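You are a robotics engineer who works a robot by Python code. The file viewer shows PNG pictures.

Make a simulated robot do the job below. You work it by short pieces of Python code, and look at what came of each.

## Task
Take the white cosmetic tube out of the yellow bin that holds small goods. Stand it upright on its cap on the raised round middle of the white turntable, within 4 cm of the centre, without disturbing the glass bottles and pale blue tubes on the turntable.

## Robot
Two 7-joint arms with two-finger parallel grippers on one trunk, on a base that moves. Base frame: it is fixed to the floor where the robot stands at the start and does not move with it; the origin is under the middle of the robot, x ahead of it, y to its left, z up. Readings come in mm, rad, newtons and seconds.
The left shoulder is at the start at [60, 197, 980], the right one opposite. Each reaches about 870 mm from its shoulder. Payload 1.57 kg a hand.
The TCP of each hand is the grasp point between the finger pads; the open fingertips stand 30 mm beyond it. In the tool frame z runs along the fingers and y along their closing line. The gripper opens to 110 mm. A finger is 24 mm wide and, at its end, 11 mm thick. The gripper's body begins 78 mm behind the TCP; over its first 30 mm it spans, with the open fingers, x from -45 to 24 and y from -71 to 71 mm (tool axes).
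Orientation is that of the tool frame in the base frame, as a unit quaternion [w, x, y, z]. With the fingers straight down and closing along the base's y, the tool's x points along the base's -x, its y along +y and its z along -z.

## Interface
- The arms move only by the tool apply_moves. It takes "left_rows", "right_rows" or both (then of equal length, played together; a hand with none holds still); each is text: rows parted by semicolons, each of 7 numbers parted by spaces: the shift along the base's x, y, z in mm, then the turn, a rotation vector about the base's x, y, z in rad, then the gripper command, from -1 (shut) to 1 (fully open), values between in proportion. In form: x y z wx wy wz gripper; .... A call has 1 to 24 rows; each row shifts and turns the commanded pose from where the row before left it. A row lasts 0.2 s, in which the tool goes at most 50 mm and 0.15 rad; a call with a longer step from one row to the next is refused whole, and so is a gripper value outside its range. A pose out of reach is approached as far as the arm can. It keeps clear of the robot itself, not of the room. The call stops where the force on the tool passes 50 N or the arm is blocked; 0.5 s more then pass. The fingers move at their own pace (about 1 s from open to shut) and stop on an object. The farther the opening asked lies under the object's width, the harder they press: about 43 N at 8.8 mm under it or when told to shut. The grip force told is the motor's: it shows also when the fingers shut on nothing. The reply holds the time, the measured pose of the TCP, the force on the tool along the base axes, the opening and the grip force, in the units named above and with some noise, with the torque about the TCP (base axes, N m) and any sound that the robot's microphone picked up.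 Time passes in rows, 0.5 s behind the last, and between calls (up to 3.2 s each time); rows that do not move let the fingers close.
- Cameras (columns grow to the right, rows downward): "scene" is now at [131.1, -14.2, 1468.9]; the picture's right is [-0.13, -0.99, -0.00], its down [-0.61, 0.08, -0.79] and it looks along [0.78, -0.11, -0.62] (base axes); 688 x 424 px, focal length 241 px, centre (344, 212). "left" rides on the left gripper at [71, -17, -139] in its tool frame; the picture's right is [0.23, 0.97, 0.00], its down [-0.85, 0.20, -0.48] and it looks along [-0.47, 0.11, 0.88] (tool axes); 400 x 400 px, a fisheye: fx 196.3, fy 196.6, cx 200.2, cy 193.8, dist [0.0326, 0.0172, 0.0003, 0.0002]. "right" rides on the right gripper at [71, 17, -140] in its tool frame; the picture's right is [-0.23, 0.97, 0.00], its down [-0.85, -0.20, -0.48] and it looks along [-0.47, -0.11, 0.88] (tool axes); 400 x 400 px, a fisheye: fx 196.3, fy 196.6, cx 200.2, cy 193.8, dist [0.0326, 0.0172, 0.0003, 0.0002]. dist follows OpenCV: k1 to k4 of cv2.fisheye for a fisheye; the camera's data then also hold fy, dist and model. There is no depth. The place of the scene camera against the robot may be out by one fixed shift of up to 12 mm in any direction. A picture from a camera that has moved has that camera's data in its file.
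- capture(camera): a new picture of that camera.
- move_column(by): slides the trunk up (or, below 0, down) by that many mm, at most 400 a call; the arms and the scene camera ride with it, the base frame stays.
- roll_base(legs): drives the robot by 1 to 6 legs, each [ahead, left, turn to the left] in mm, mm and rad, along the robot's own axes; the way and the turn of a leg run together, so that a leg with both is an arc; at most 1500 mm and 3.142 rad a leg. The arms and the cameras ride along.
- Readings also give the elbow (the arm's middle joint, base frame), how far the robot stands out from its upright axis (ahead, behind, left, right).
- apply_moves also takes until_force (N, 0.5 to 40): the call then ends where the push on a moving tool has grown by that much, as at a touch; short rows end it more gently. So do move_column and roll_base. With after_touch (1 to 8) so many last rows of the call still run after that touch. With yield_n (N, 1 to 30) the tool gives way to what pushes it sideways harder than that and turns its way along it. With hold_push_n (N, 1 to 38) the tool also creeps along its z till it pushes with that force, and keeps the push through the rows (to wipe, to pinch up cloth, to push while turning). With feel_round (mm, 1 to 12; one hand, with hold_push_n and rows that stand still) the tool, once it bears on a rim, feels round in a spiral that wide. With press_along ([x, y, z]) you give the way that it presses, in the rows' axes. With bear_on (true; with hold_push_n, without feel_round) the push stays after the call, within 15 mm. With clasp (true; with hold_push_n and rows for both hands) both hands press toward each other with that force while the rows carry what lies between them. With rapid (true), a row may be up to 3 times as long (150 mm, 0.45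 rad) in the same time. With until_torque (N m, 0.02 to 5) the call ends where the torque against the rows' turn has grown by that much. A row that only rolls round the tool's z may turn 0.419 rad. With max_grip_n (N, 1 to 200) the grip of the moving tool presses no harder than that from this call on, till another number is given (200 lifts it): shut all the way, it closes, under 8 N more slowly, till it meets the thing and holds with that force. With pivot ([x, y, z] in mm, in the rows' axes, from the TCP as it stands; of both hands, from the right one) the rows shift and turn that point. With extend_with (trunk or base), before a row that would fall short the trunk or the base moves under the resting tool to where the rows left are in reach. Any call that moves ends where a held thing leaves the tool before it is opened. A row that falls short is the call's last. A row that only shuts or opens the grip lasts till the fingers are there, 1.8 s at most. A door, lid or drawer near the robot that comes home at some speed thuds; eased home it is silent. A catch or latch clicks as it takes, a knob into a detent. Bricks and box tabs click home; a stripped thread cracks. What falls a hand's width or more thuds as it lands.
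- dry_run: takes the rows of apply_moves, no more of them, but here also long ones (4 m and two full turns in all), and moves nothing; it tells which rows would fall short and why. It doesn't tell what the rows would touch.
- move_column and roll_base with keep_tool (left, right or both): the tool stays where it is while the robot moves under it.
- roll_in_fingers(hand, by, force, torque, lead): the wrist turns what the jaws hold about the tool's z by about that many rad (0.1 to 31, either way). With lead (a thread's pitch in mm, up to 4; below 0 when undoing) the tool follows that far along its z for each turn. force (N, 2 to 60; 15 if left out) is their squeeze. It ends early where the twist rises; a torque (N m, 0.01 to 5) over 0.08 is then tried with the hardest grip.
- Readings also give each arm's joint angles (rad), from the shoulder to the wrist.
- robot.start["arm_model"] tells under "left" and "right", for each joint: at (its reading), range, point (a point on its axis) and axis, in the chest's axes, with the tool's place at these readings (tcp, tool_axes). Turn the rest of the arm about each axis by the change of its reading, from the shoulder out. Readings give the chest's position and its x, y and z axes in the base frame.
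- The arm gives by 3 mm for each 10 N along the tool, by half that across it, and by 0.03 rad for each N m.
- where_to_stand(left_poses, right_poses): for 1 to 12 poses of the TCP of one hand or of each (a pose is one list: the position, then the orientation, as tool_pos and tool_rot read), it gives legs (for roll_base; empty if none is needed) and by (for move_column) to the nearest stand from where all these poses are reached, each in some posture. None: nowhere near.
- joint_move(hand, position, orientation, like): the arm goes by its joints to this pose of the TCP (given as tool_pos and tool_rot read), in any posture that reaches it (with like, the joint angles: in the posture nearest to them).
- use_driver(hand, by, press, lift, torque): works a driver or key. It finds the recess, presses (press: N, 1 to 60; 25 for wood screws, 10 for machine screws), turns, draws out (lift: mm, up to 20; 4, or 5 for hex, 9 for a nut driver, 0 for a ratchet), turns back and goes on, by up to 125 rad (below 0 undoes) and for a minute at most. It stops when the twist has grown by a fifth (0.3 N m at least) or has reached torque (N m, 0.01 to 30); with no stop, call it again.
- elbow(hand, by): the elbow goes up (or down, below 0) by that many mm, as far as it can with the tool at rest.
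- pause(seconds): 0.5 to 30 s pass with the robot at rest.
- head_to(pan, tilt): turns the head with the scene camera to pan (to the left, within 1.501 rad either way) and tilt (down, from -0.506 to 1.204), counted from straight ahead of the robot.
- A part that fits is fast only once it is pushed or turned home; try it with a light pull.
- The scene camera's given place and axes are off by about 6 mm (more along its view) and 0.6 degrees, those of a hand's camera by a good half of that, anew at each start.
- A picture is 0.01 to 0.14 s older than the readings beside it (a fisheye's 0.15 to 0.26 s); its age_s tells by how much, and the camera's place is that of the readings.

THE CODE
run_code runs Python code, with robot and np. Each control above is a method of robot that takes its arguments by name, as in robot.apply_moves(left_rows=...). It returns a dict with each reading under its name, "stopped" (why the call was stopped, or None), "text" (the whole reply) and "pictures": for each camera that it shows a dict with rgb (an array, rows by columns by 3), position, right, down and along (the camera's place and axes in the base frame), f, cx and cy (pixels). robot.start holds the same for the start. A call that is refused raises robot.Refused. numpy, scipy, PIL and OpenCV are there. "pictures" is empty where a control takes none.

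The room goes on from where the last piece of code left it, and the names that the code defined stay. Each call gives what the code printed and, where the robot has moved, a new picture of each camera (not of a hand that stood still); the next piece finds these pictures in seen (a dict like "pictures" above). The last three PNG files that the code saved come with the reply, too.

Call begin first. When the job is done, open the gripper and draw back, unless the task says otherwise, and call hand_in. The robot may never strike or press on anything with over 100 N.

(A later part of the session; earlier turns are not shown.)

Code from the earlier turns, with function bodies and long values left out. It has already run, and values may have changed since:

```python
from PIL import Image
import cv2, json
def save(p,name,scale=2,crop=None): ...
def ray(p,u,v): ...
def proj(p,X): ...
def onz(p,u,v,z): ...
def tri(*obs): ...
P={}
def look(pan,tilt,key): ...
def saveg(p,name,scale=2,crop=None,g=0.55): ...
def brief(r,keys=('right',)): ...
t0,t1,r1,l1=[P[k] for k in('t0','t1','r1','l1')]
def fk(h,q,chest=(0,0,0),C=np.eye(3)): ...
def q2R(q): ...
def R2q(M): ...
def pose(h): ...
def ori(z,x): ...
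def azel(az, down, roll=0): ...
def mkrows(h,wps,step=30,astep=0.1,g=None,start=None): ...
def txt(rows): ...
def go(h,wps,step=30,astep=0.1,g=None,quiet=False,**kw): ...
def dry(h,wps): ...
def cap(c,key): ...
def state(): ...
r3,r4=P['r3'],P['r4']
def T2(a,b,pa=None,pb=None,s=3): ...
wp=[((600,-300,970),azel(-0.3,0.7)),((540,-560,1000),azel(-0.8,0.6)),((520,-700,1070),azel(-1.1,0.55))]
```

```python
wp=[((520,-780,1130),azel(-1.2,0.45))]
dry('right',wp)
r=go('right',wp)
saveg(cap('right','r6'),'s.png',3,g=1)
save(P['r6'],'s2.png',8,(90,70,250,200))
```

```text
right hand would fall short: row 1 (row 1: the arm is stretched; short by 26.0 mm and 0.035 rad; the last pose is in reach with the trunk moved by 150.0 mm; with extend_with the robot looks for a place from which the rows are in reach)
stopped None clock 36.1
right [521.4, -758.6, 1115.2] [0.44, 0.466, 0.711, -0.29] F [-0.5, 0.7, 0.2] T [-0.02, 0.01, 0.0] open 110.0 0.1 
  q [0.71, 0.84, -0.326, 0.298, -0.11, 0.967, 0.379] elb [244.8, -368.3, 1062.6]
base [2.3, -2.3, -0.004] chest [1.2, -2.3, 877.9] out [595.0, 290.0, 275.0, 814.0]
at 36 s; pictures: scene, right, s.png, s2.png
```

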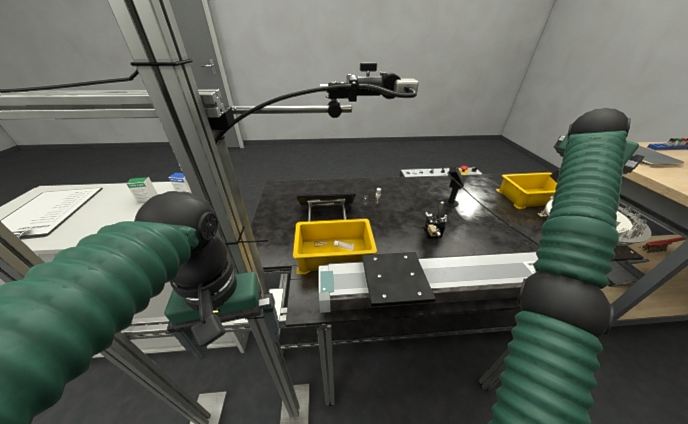

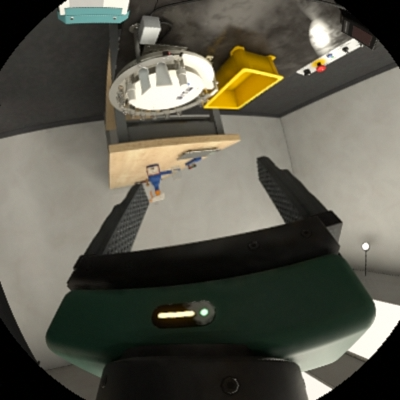

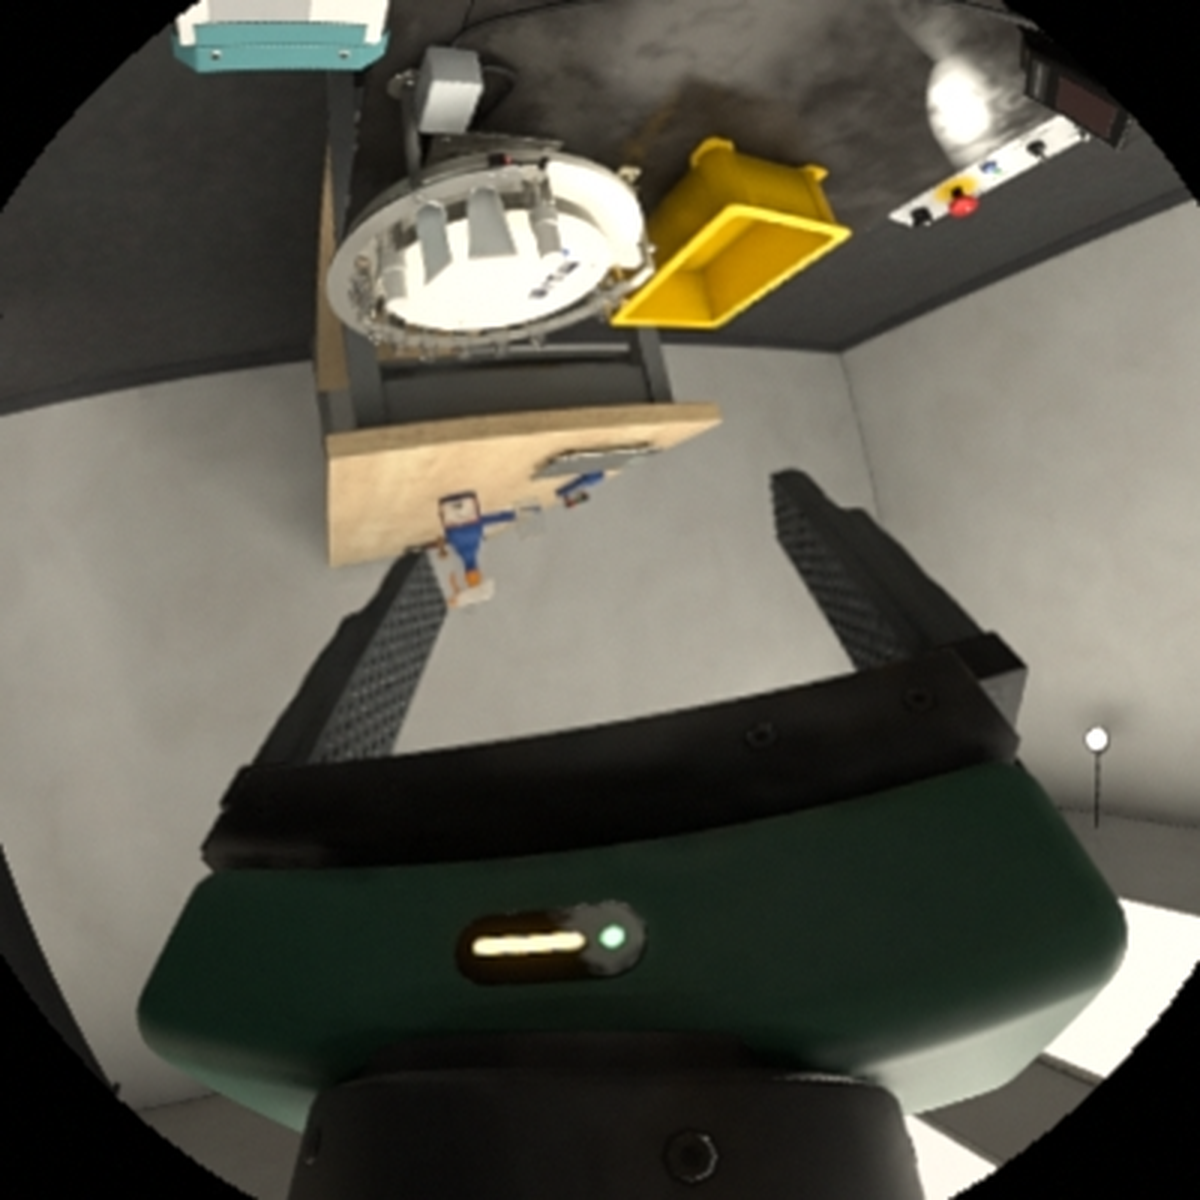

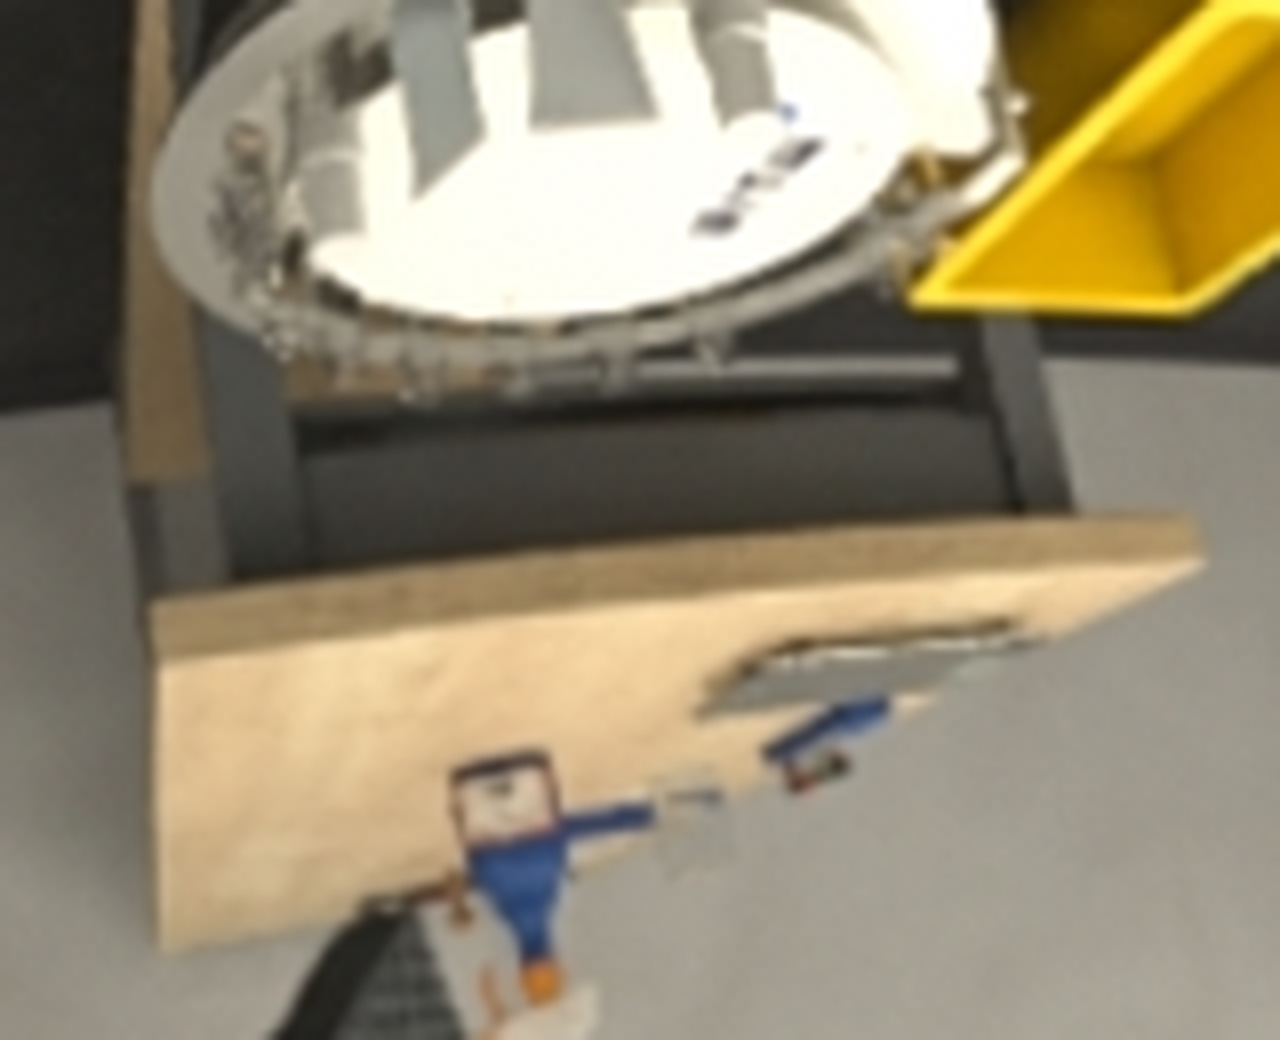

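```python
def rot180(p,name,scale,crop,g=1.0):
    a=(255*(np.asarray(p['rgb'])/255.)**g).astype(np.uint8)
    im=Image.fromarray(a).crop(crop);im.resize((int(im.width*scale),int(im.height*scale)),Image.LANCZOS).save(name)
wp=[((480,-740,1080),azel(-1.2,0.5)),((370,-830,1040),azel(-1.1,0.55))]
rr=dry('right',wp)
if 'every row is in reach' in rr['text']:
    r=go('right',wp)
    cap('right','r7')
rot180(P['r6'],'s.png',9,(100,30,230,130),1.5)
rot180(P['r7'],'s2.png',7,(130,40,290,180),1.5)
rot180(P['r5'],'s3.png',11,(55,135,165,205),1.5)
```

```text
every row is in reach
stopped None clock 38.6
right [369.8, -829.0, 1039.5] [0.415, 0.457, 0.745, -0.252] F [-0.8, 0.1, 0.0] T [0.0, 0.0, 0.0] open 110.0 0.0 
  q [1.033, 0.527, -0.159, 1.031, 0.192, 0.578, -0.127] elb [151.8, -358.5, 1131.2]
base [2.3, -2.3, -0.004] chest [0.7, -2.4, 878.4] out [443.0, 290.0, 275.0, 887.0]
at 39 s; pictures: scene, right, s.png, s2.png, s3.png
```

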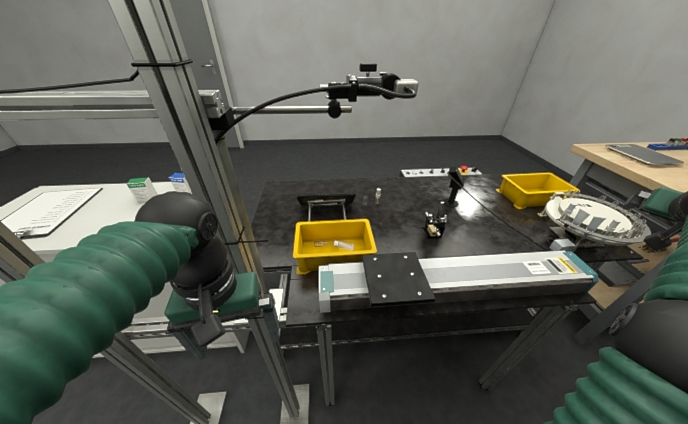

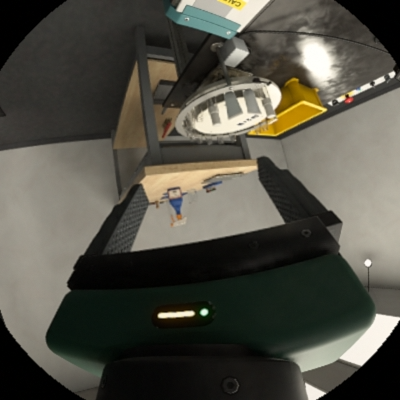

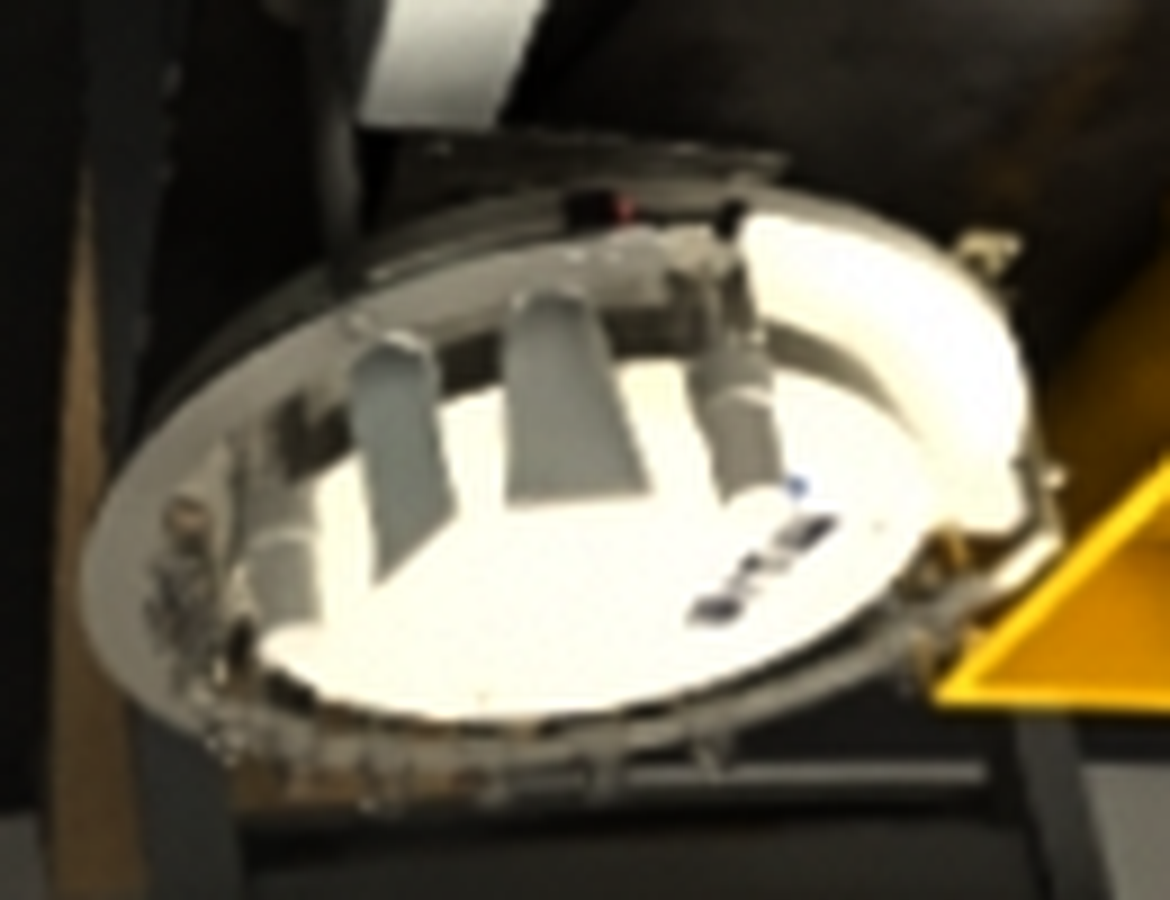

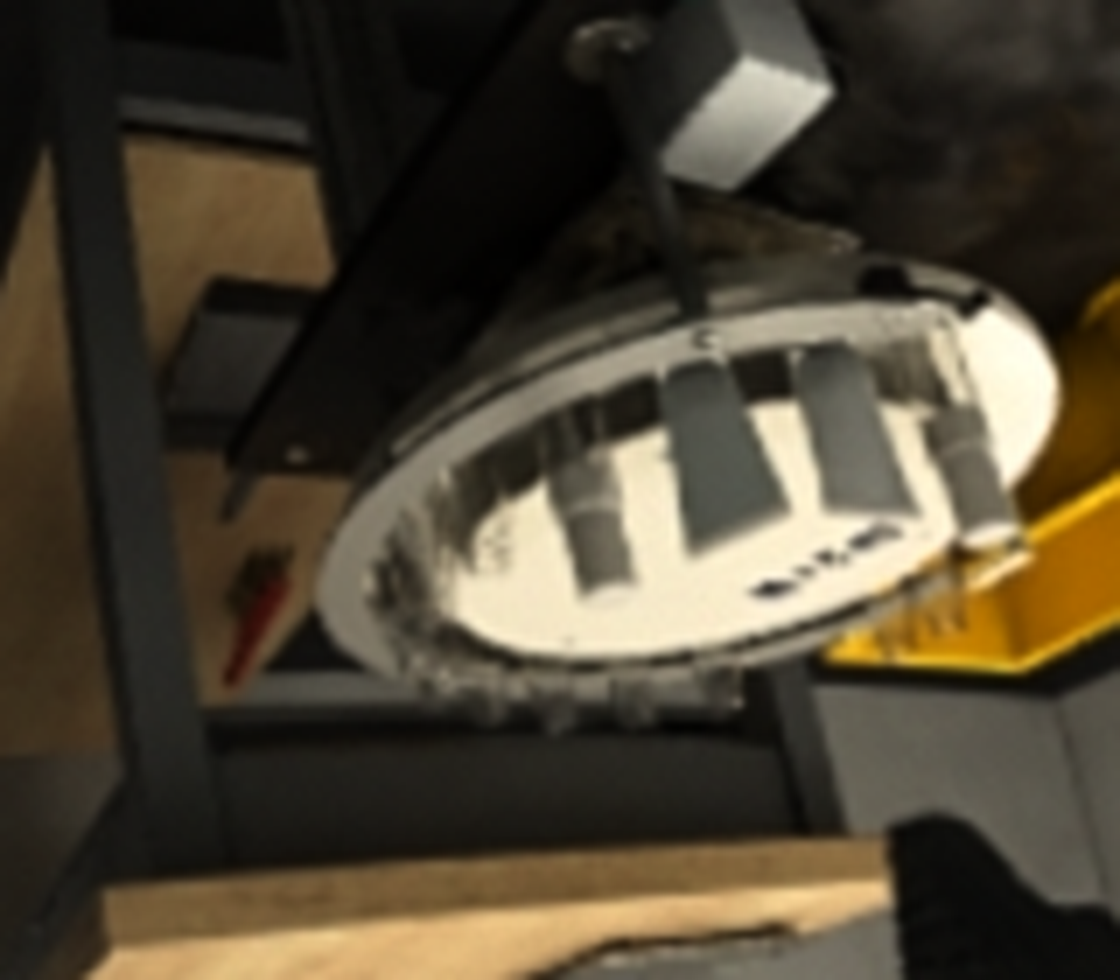

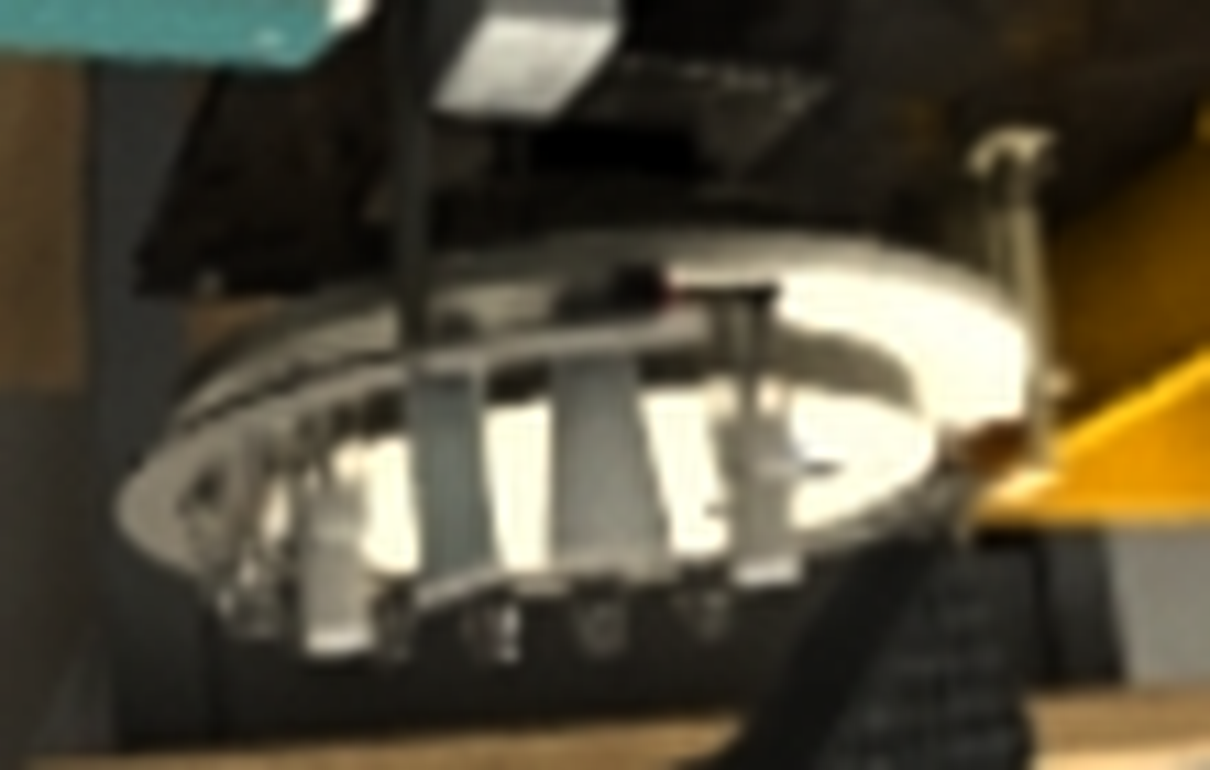

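```python
r5,r6,r7=P['r5'],P['r6'],P['r7']
def c6(u,v):return (r6,100+u/9-.5,30+v/9-.5)
def c7(u,v):return (r7,130+u/7-.5,40+v/7-.5)
def c5(u,v):return (r5,55+u/11-.5,135+v/11-.5)
print('tubeA l',tri(c6(377,588),c7(690,558),c5(420,608)))
print('tubeA r',tri(c6(457,517),c7(792,512),c5(498,575)))
print('tubeB l',tri(c6(507,507),c7(824,512),c5(550,560)))
print('tubeB r',tri(c6(654,495),c7(920,518),c5(668,555)))
print('sprayL',tri(c6(292,645),c7(607,592),c5(340,645)))
print('sprayR',tri(c6(757,505),c7(987,533),c5(768,573)))
print('logo1',tri(c6(715,610),c7(765,590)),'logo2',tri(c6(815,528),c7(890,535)),'dot',tri(c6(483,697),c7(570,641)))
print('red',tri(c6(625,210),c5(670,288)))
from scipy.optimize import least_squares
edge=[c6(*a) for a in [(320,700),(400,718),(480,722),(560,715),(650,697),(750,660),(840,615),(900,565),(925,530),(880,410),(820,378),(650,358),(470,392),(335,470)]]+[c7(*a) for a in [(452,600),(470,628),(520,652),(600,660),(700,648),(800,620),(900,580),(480,520),(520,492),(650,435),(770,400),(900,400)]]+[c5(*a) for a in [(935,440),(900,405),(830,388),(690,390),(520,405),(390,435),(860,505)]]
def res(x): return [np.hypot(*(onz(p,u,v,x[2])[:2]-x[:2]))-x[3] for p,u,v in edge]
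f=least_squares(res,[556,-1014,866,90],loss='soft_l1');print(f.x,np.round(f.fun,1))
```

```text
tubeA l (array([ 508.8, -977.6,  903.3]), [0.4, 1.0, 1.3])
tubeA r (array([ 525.1, -950.3,  903. ]), [0.3, 0.8, 0.9])
tubeB l (array([ 537.7, -952.8,  900.2]), [0.9, 0.1, 1.0])
tubeB r (array([ 568.1, -949.8,  901.8]), [0.8, 0.2, 0.8])
sprayL (array([ 488.8, -991.1,  907.7]), [0.1, 1.8, 1.9])
sprayR (array([ 591.2, -948.4,  906.9]), [0.6, 1.0, 1.5])
logo1 (array([  624. , -1104.5,   849.8]), [0.7, 0.7]) logo2 (array([  638.9, -1041.4,   857.7]), [0.1, 0.1]) dot (array([  553.2, -1142.4,   854. ]), [0.5, 0.5])
red (array([ 566.8, -921. ,  843.8]), [0.4, 0.4])
[  575.399 -1055.811   857.623    97.986] [ 2.1  1.5  1.3  0.2 -1.1 -4.4 -2.5 -0.9  0.5  0.3  1.  -0.1 -1.1 -4.8
 -1.2 -0.9  0.7  2.1  0.4 -2.8  0.2  2.   0.1 -3.4  0.8  1.2  1.8  5.3
  6.1 -1.1 -0.9 -0.9 -2.8]
at 39 s; pictures: none, as the robot has not moved
```

```python
for az,dn in [(-1.0,0.35),(-1.0,0.6),(-1.0,0.9),(-1.0,1.5),(-0.4,0.6),(-1.5,0.6),(0.2,0.6)]:
  for roll in (0,np.pi):
    M=azel(az,dn,roll);p=np.array([575,-1056,895])-20*M[:,2]
    try:
        r=robot.where_to_stand(right_poses=[list(map(float,p))+R2q(M)]);print(az,dn,round(roll,1),'R',r['text'].replace('\n',' | '))
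    except Exception as e: print(e)
M=azel(-1,0.6);p=np.array([575,-1056,895])-20*M[:,2]
r=robot.where_to_stand(left_poses=[list(map(float,p))+R2q(M)]);print('L',r['text'])
```

```text
-1.0 0.35 0 R legs: [[150.0, -300.0, 0.0], [0.0, 0.0, 0.262]] | by: 0.0
-1.0 0.35 3.1 R legs: [[150.0, -300.0, 0.0], [0.0, 0.0, 0.262]] | by: 0.0
-1.0 0.6 0 R legs: [[150.0, -300.0, 0.0], [0.0, 0.0, 0.262]] | by: 0.0
-1.0 0.6 3.1 R legs: [[150.0, -300.0, 0.0], [0.0, 0.0, 0.262]] | by: 0.0
-1.0 0.9 0 R legs: [[150.0, -375.0, 0.0], [0.0, 0.0, 0.262]] | by: 0.0
-1.0 0.9 3.1 R legs: [[150.0, -375.0, 0.0], [0.0, 0.0, 0.262]] | by: 0.0
-1.0 1.5 0 R legs: [[300.0, -525.0, 0.0]] | by: 600.0
-1.0 1.5 3.1 R legs: [[300.0, -525.0, 0.0]] | by: 600.0
-0.4 0.6 0 R legs: [[225.0, -375.0, 0.0]] | by: -100.0
-0.4 0.6 3.1 R legs: [[225.0, -375.0, 0.0]] | by: -100.0
-1.5 0.6 0 R legs: [[150.0, -300.0, 0.0], [0.0, 0.0, 0.262]] | by: 0.0
-1.5 0.6 3.1 R legs: [[150.0, -300.0, 0.0], [0.0, 0.0, 0.262]] | by: 0.0
0.2 0.6 0 R legs: [[225.0, -525.0, 0.0]] | by: -100.0
0.2 0.6 3.1 R legs: [[225.0, -525.0, 0.0]] | by: -100.0
L legs: [[150.0, -900.0, 0.0], [0.0, 0.0, 0.262]]
by: 0.0
at 39 s; pictures: scene
```

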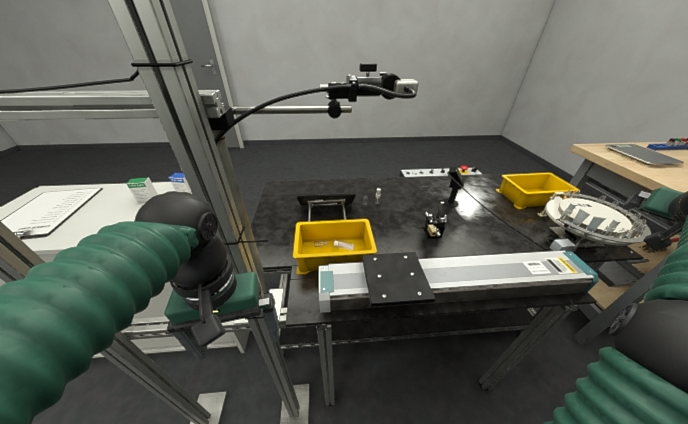

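```python
def safe(h,wp,**kw):
    rows=mkrows(h,wp,4000,10)
    rr=robot.dry_run(**{h+'_rows':txt(rows)})
    if 'every row is in reach' not in rr['text']:
        print('NOT MOVED:',rr['text']);return None
    return go(h,wp,**kw)
r=safe('right',[((300,-700,980),azel(-1.2,1.0)),((230,-620,880),azel(-1.3,1.8))])
saveg(cap('right','r8'),'s.png',3,g=0.6)
r=safe('right',[((250,-450,880),azel(-0.9,1.8))])
saveg(cap('right','r9'),'s2.png',3,g=0.6)
```

```text
stopped None clock 41.9
right [229.3, -619.7, 881.5] [-0.091, 0.602, 0.791, 0.067] F [0.2, -0.5, 0.3] T [-0.03, 0.01, 0.0] open 110.0 0.1 
  q [1.04, 0.572, -0.272, 1.131, 0.147, 1.681, 0.012] elb [153.2, -370.4, 1122.5]
base [2.3, -2.3, -0.004] chest [0.5, -2.8, 878.0] out [417.0, 291.0, 275.0, 724.0]
stopped None clock 43.6
right [250.9, -449.7, 880.6] [-0.102, 0.433, 0.894, 0.047] F [0.2, 0.3, -0.1] T [0.04, 0.0, 0.02] open 110.0 0.1 
  q [0.775, 0.096, -0.155, 1.803, 0.007, 1.466, -0.031] elb [101.4, -247.6, 1186.0]
base [2.3, -2.3, -0.004] chest [1.1, -0.3, 879.1] out [418.0, 290.0, 276.0, 548.0]
at 44 s; pictures: scene, right, s.png, s2.png
```

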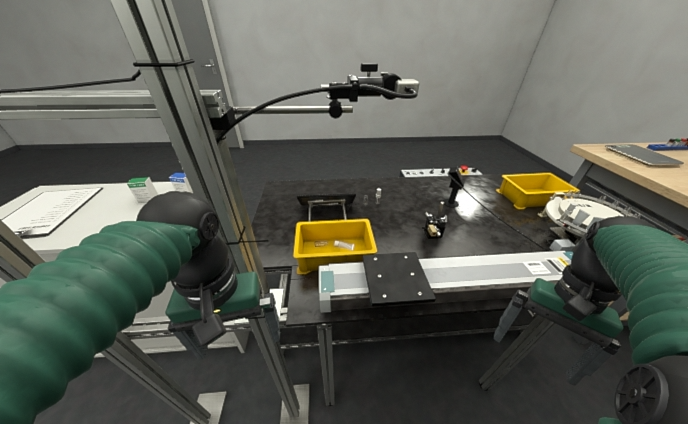

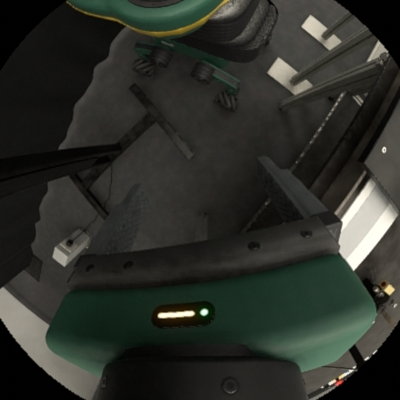

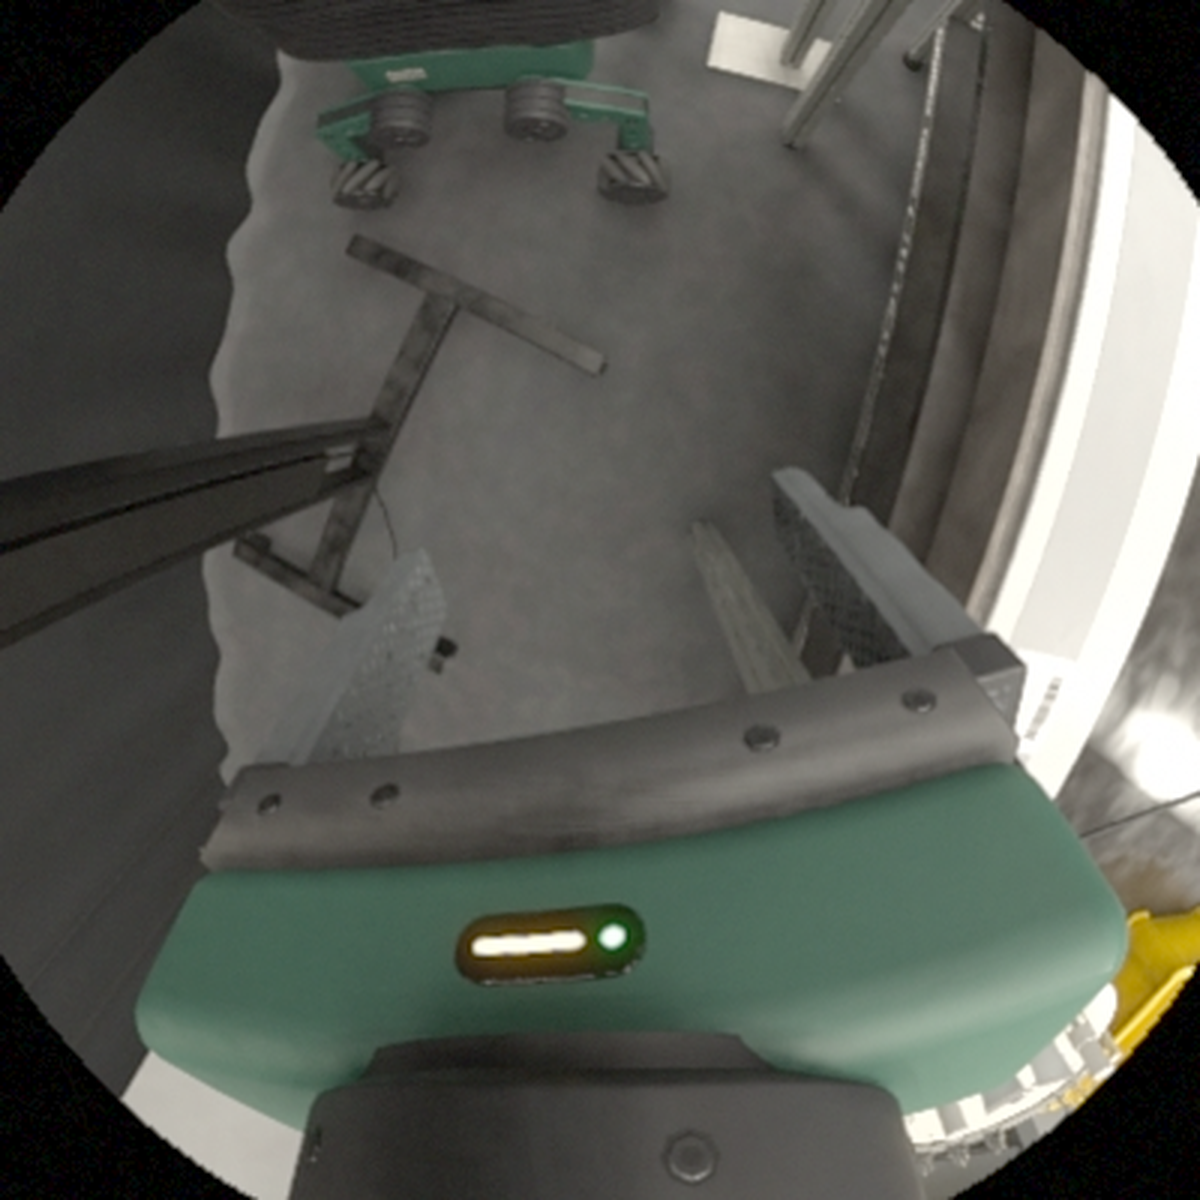

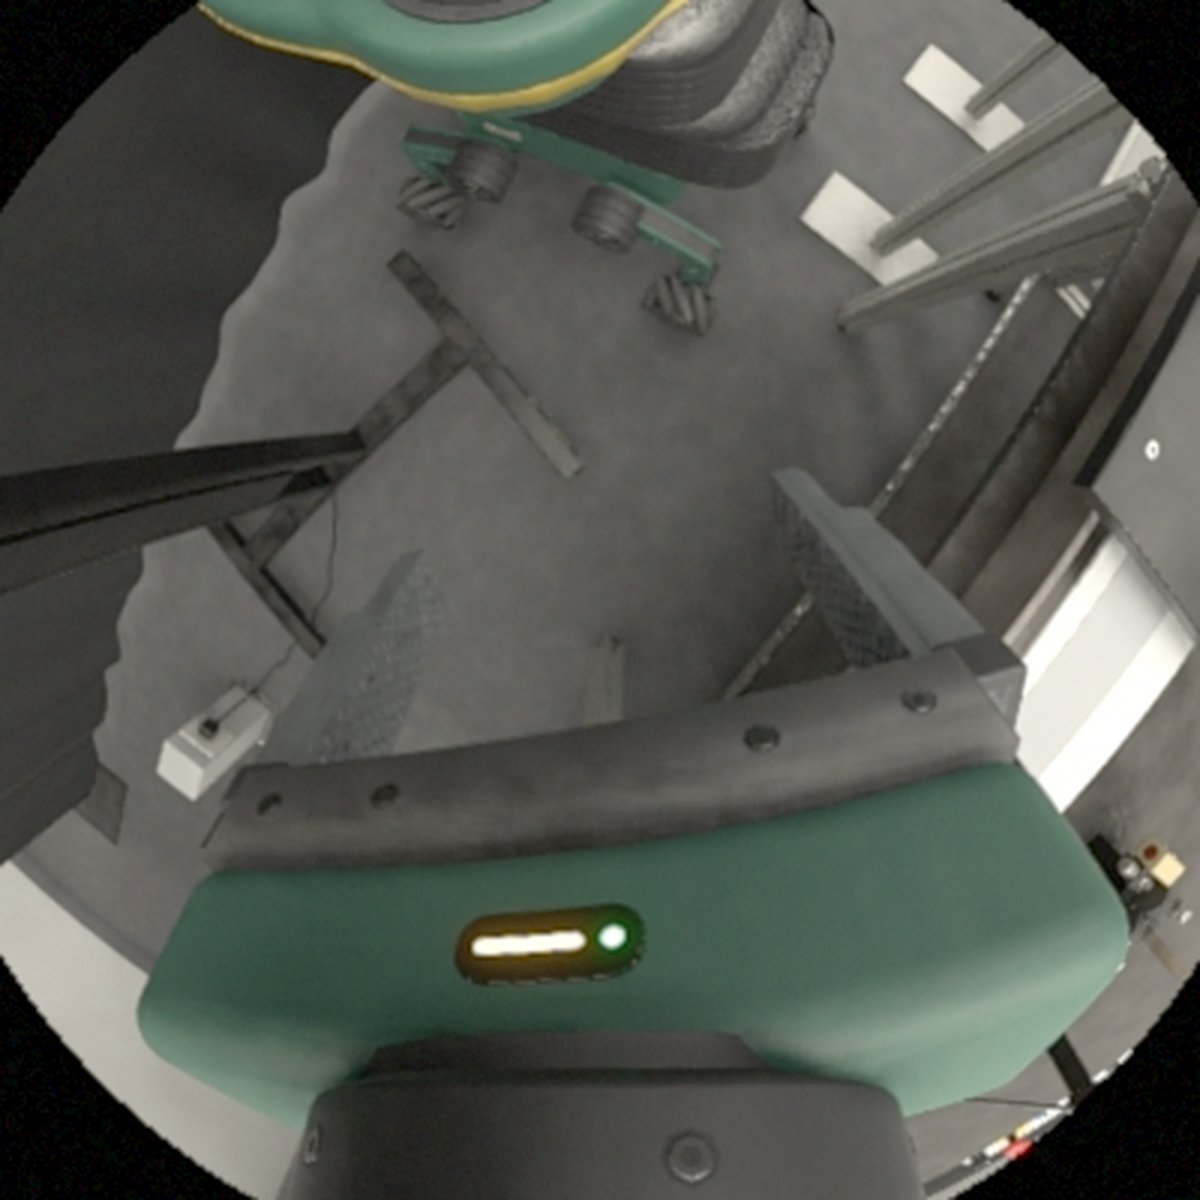

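```python
def projN(p,X):
    d=X-p['position'];x,y,z=d@p['right'],d@p['down'],d@p['along']
    if p.get('model')=='fisheye':
        r=np.hypot(x,y)+1e-9;t=np.arctan2(r,z);k=p['dist'];td=t*(1+k[0]*t**2+k[1]*t**4+k[2]*t**6+k[3]*t**8)
        return p['cx']+p['f']*td*x/r,p['cy']+p['fy']*td*y/r
    z=np.where(z>1,z,1e-3)
    return p['cx']+p['f']*x/z,p['cy']+p['f']*y/z
def topmap(p,z,xr,yr,res,name,grid=100,g=0.5,ret=False):
    # picture up = +x, picture left = +y
    xs=np.arange(xr[1],xr[0],-res);ys=np.arange(yr[1],yr[0],-res)
    X=np.stack(list(np.meshgrid(xs,ys,indexing='ij'))+[np.full((len(xs),len(ys)),z)],-1)
    u,v=projN(p,X);a=(255*(np.asarray(p['rgb'])/255.)**g).astype(np.uint8)
    im=cv2.remap(a,u.astype(np.float32),v.astype(np.float32),cv2.INTER_CUBIC)
    if grid:
        ov=im.copy()
        for x in np.arange(np.ceil(xr[0]/grid)*grid,xr[1],grid):
            r_=int(round((xr[1]-x)/res));cv2.line(ov,(0,r_),(im.shape[1],r_),(255,0,0),1);cv2.putText(ov,str(int(x)),(2,r_-2),0,0.45,(0,0,255),1)
        for y in np.arange(np.ceil(yr[0]/grid)*grid,yr[1],grid):
            c_=int(round((yr[1]-y)/res));cv2.line(ov,(c_,0),(c_,im.shape[0]),(255,0,0),1);cv2.putText(ov,str(int(y)),(c_+2,12),0,0.45,(0,0,255),1)
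        im=cv2.addWeighted(im,0.45,ov,0.55,0)
    if ret:return im
    Image.fromarray(im).save(name)
r8,r9=P['r8'],P['r9']
for n,a,b in [('foot rear1',(356,235),(404,251)),('foot rear2',(346,254),(388,267)),('foot tip1',(605,358),(581,463)),('foot tip2',(598,376),(566,477)),('cross',(458,305),(470,358)),
  ('FR wheel',(634,180),(680,305)),('RR wheel',(365,187),(432,205)),('hubF',(540,128),(604,232)),('hubR',(404,135),(478,183)),('knee',(648,92),(720,245)),('leg1',(792,145),(843,325)),('leg2',(702,528),(611,642)),('plate',(707,67),(801,215)),('plate b',(720,12),(836,172)),('caster',(912,62),(992,294))]:
    print(n,T2(a,b,r8,r9))
topmap(r8,40,(-700,800),(-1200,300),1.5,'s.png');topmap(r9,40,(-700,800),(-1200,300),1.5,'s2.png');topmap(l1,10,(-300,900),(-700,700),1.4,'s3.png')
```

```text
foot rear1 (array([-139.7, -330.8,  283. ]), [8.2, 8.2])
foot rear2 (array([-148.4, -359. ,  290.9]), [8.7, 8.7])
foot tip1 (array([ 197.4, -497.9,  230.2]), [5.0, 5.0])
foot tip2 (array([ 188.4, -523.3,  236.2]), [3.9, 3.9])
cross (array([  -1.5, -429.6,  246.3]), [6.8, 6.8])
FR wheel (array([ 224.5, -248. ,  240. ]), [4.9, 4.9])
RR wheel (array([-135.6, -258.2,  274.5]), [8.6, 8.6])
hubF (array([ 113.6, -230.8,  357.9]), [3.3, 3.3])
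hubR (array([ -47.5, -233. ,  366.9]), [5.7, 5.7])
knee (array([ 237.1, -196.4,  387.1]), [3.6, 3.6])
leg1 (array([ 443.8, -153.7,  204.3]), [2.7, 2.7])
leg2 (array([ 350.4, -728.8,  192.3]), [7.0, 7.0])
plate (array([319.1, -41.7, 211.3]), [3.7, 3.7])
plate b (array([328.6,   9.4, 279.4]), [3.5, 3.5])
caster (array([608.5,  -6.5, 259.9]), [2.4, 2.4])
at 44 s; pictures: s.png, s2.png, s3.png
```

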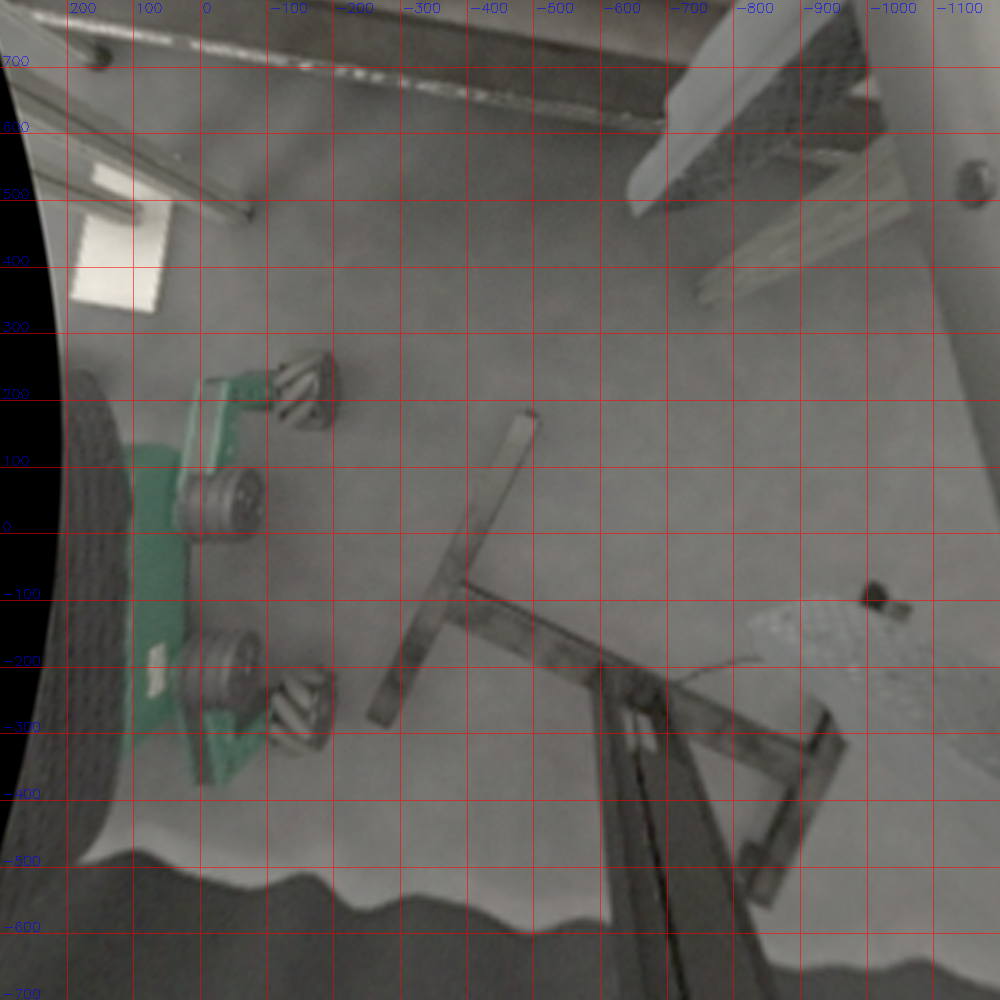

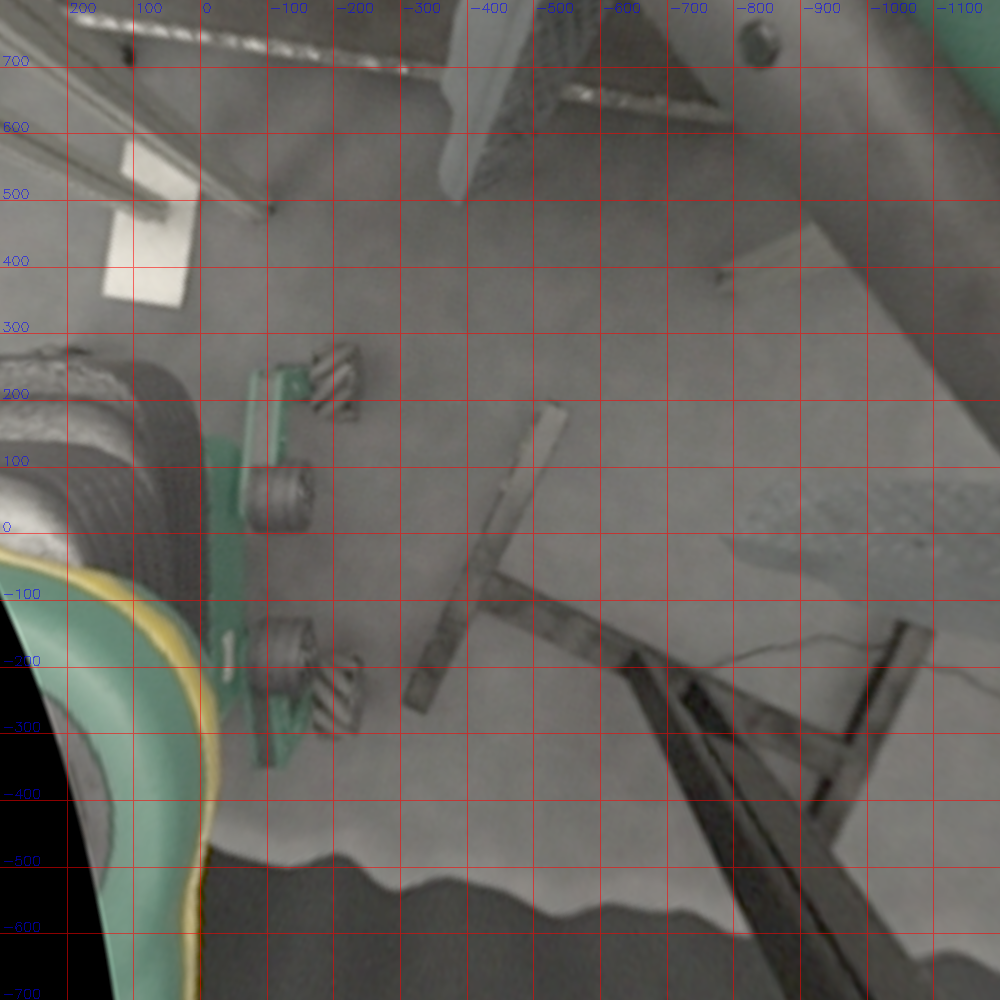

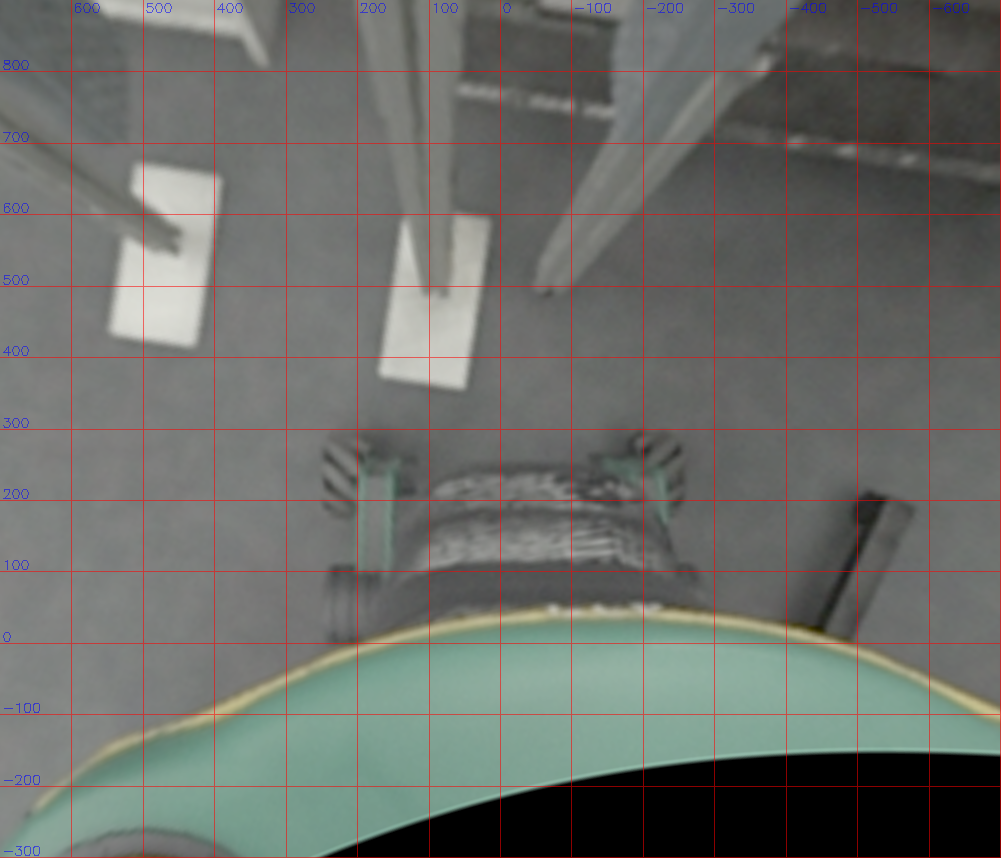

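```python
def cap(c,key,wait=True):
    if wait: state()
    P[key]=robot.capture(camera=c)['pictures'][c];return P[key]
r9b=cap('right','r9b')
print(r9['position'],r9b['position'],r9['along'],r9b['along'],r9['age_s'],r8['age_s'])
fl=cv2.calcOpticalFlowFarneback(cv2.cvtColor(r9['rgb'],cv2.COLOR_RGB2GRAY),cv2.cvtColor(r9b['rgb'],cv2.COLOR_RGB2GRAY),None,0.5,3,21,5,7,1.5,0)
print(fl[72,268],fl[100,226],fl[155,190],fl[245,70])
r=safe('right',[((230,-620,880),azel(-1.3,1.8))])
r8b=cap('right','r8b')
print(r8['position'],r8b['position'],r8['along'],r8b['along'])
topmap(r8b,40,(-700,800),(-1200,300),1.5,'s.png');topmap(r9b,40,(-700,800),(-1200,300),1.5,'s2.png')
```

```text
[ 239.3 -409.3 1035.7] [ 239.5 -410.9 1034.7] [ 0.073 -0.272 -0.96 ] [ 0.073 -0.271 -0.96 ] 0.23 0.253
[-0.148  0.671] [-0.32   0.351] [-0.387  0.229] [-0.657  0.156]
stopped None clock 46.5
right [230.5, -620.4, 878.7] [-0.092, 0.598, 0.793, 0.072] F [0.5, -0.4, -0.4] T [0.0, 0.0, 0.02] open 110.0 0.0 
  q [1.054, 0.583, -0.255, 1.122, 0.147, 1.681, 0.007] elb [149.9, -375.5, 1118.6]
base [2.3, -2.3, -0.004] chest [1.9, -1.7, 878.0] out [417.0, 290.0, 275.0, 727.0]
[ 234.9 -579.3 1036. ] [ 234.1 -581.8 1031.2] [-0.038 -0.276 -0.961] [-0.033 -0.271 -0.962]
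at 47 s; pictures: scene, right, s.png, s2.png
```

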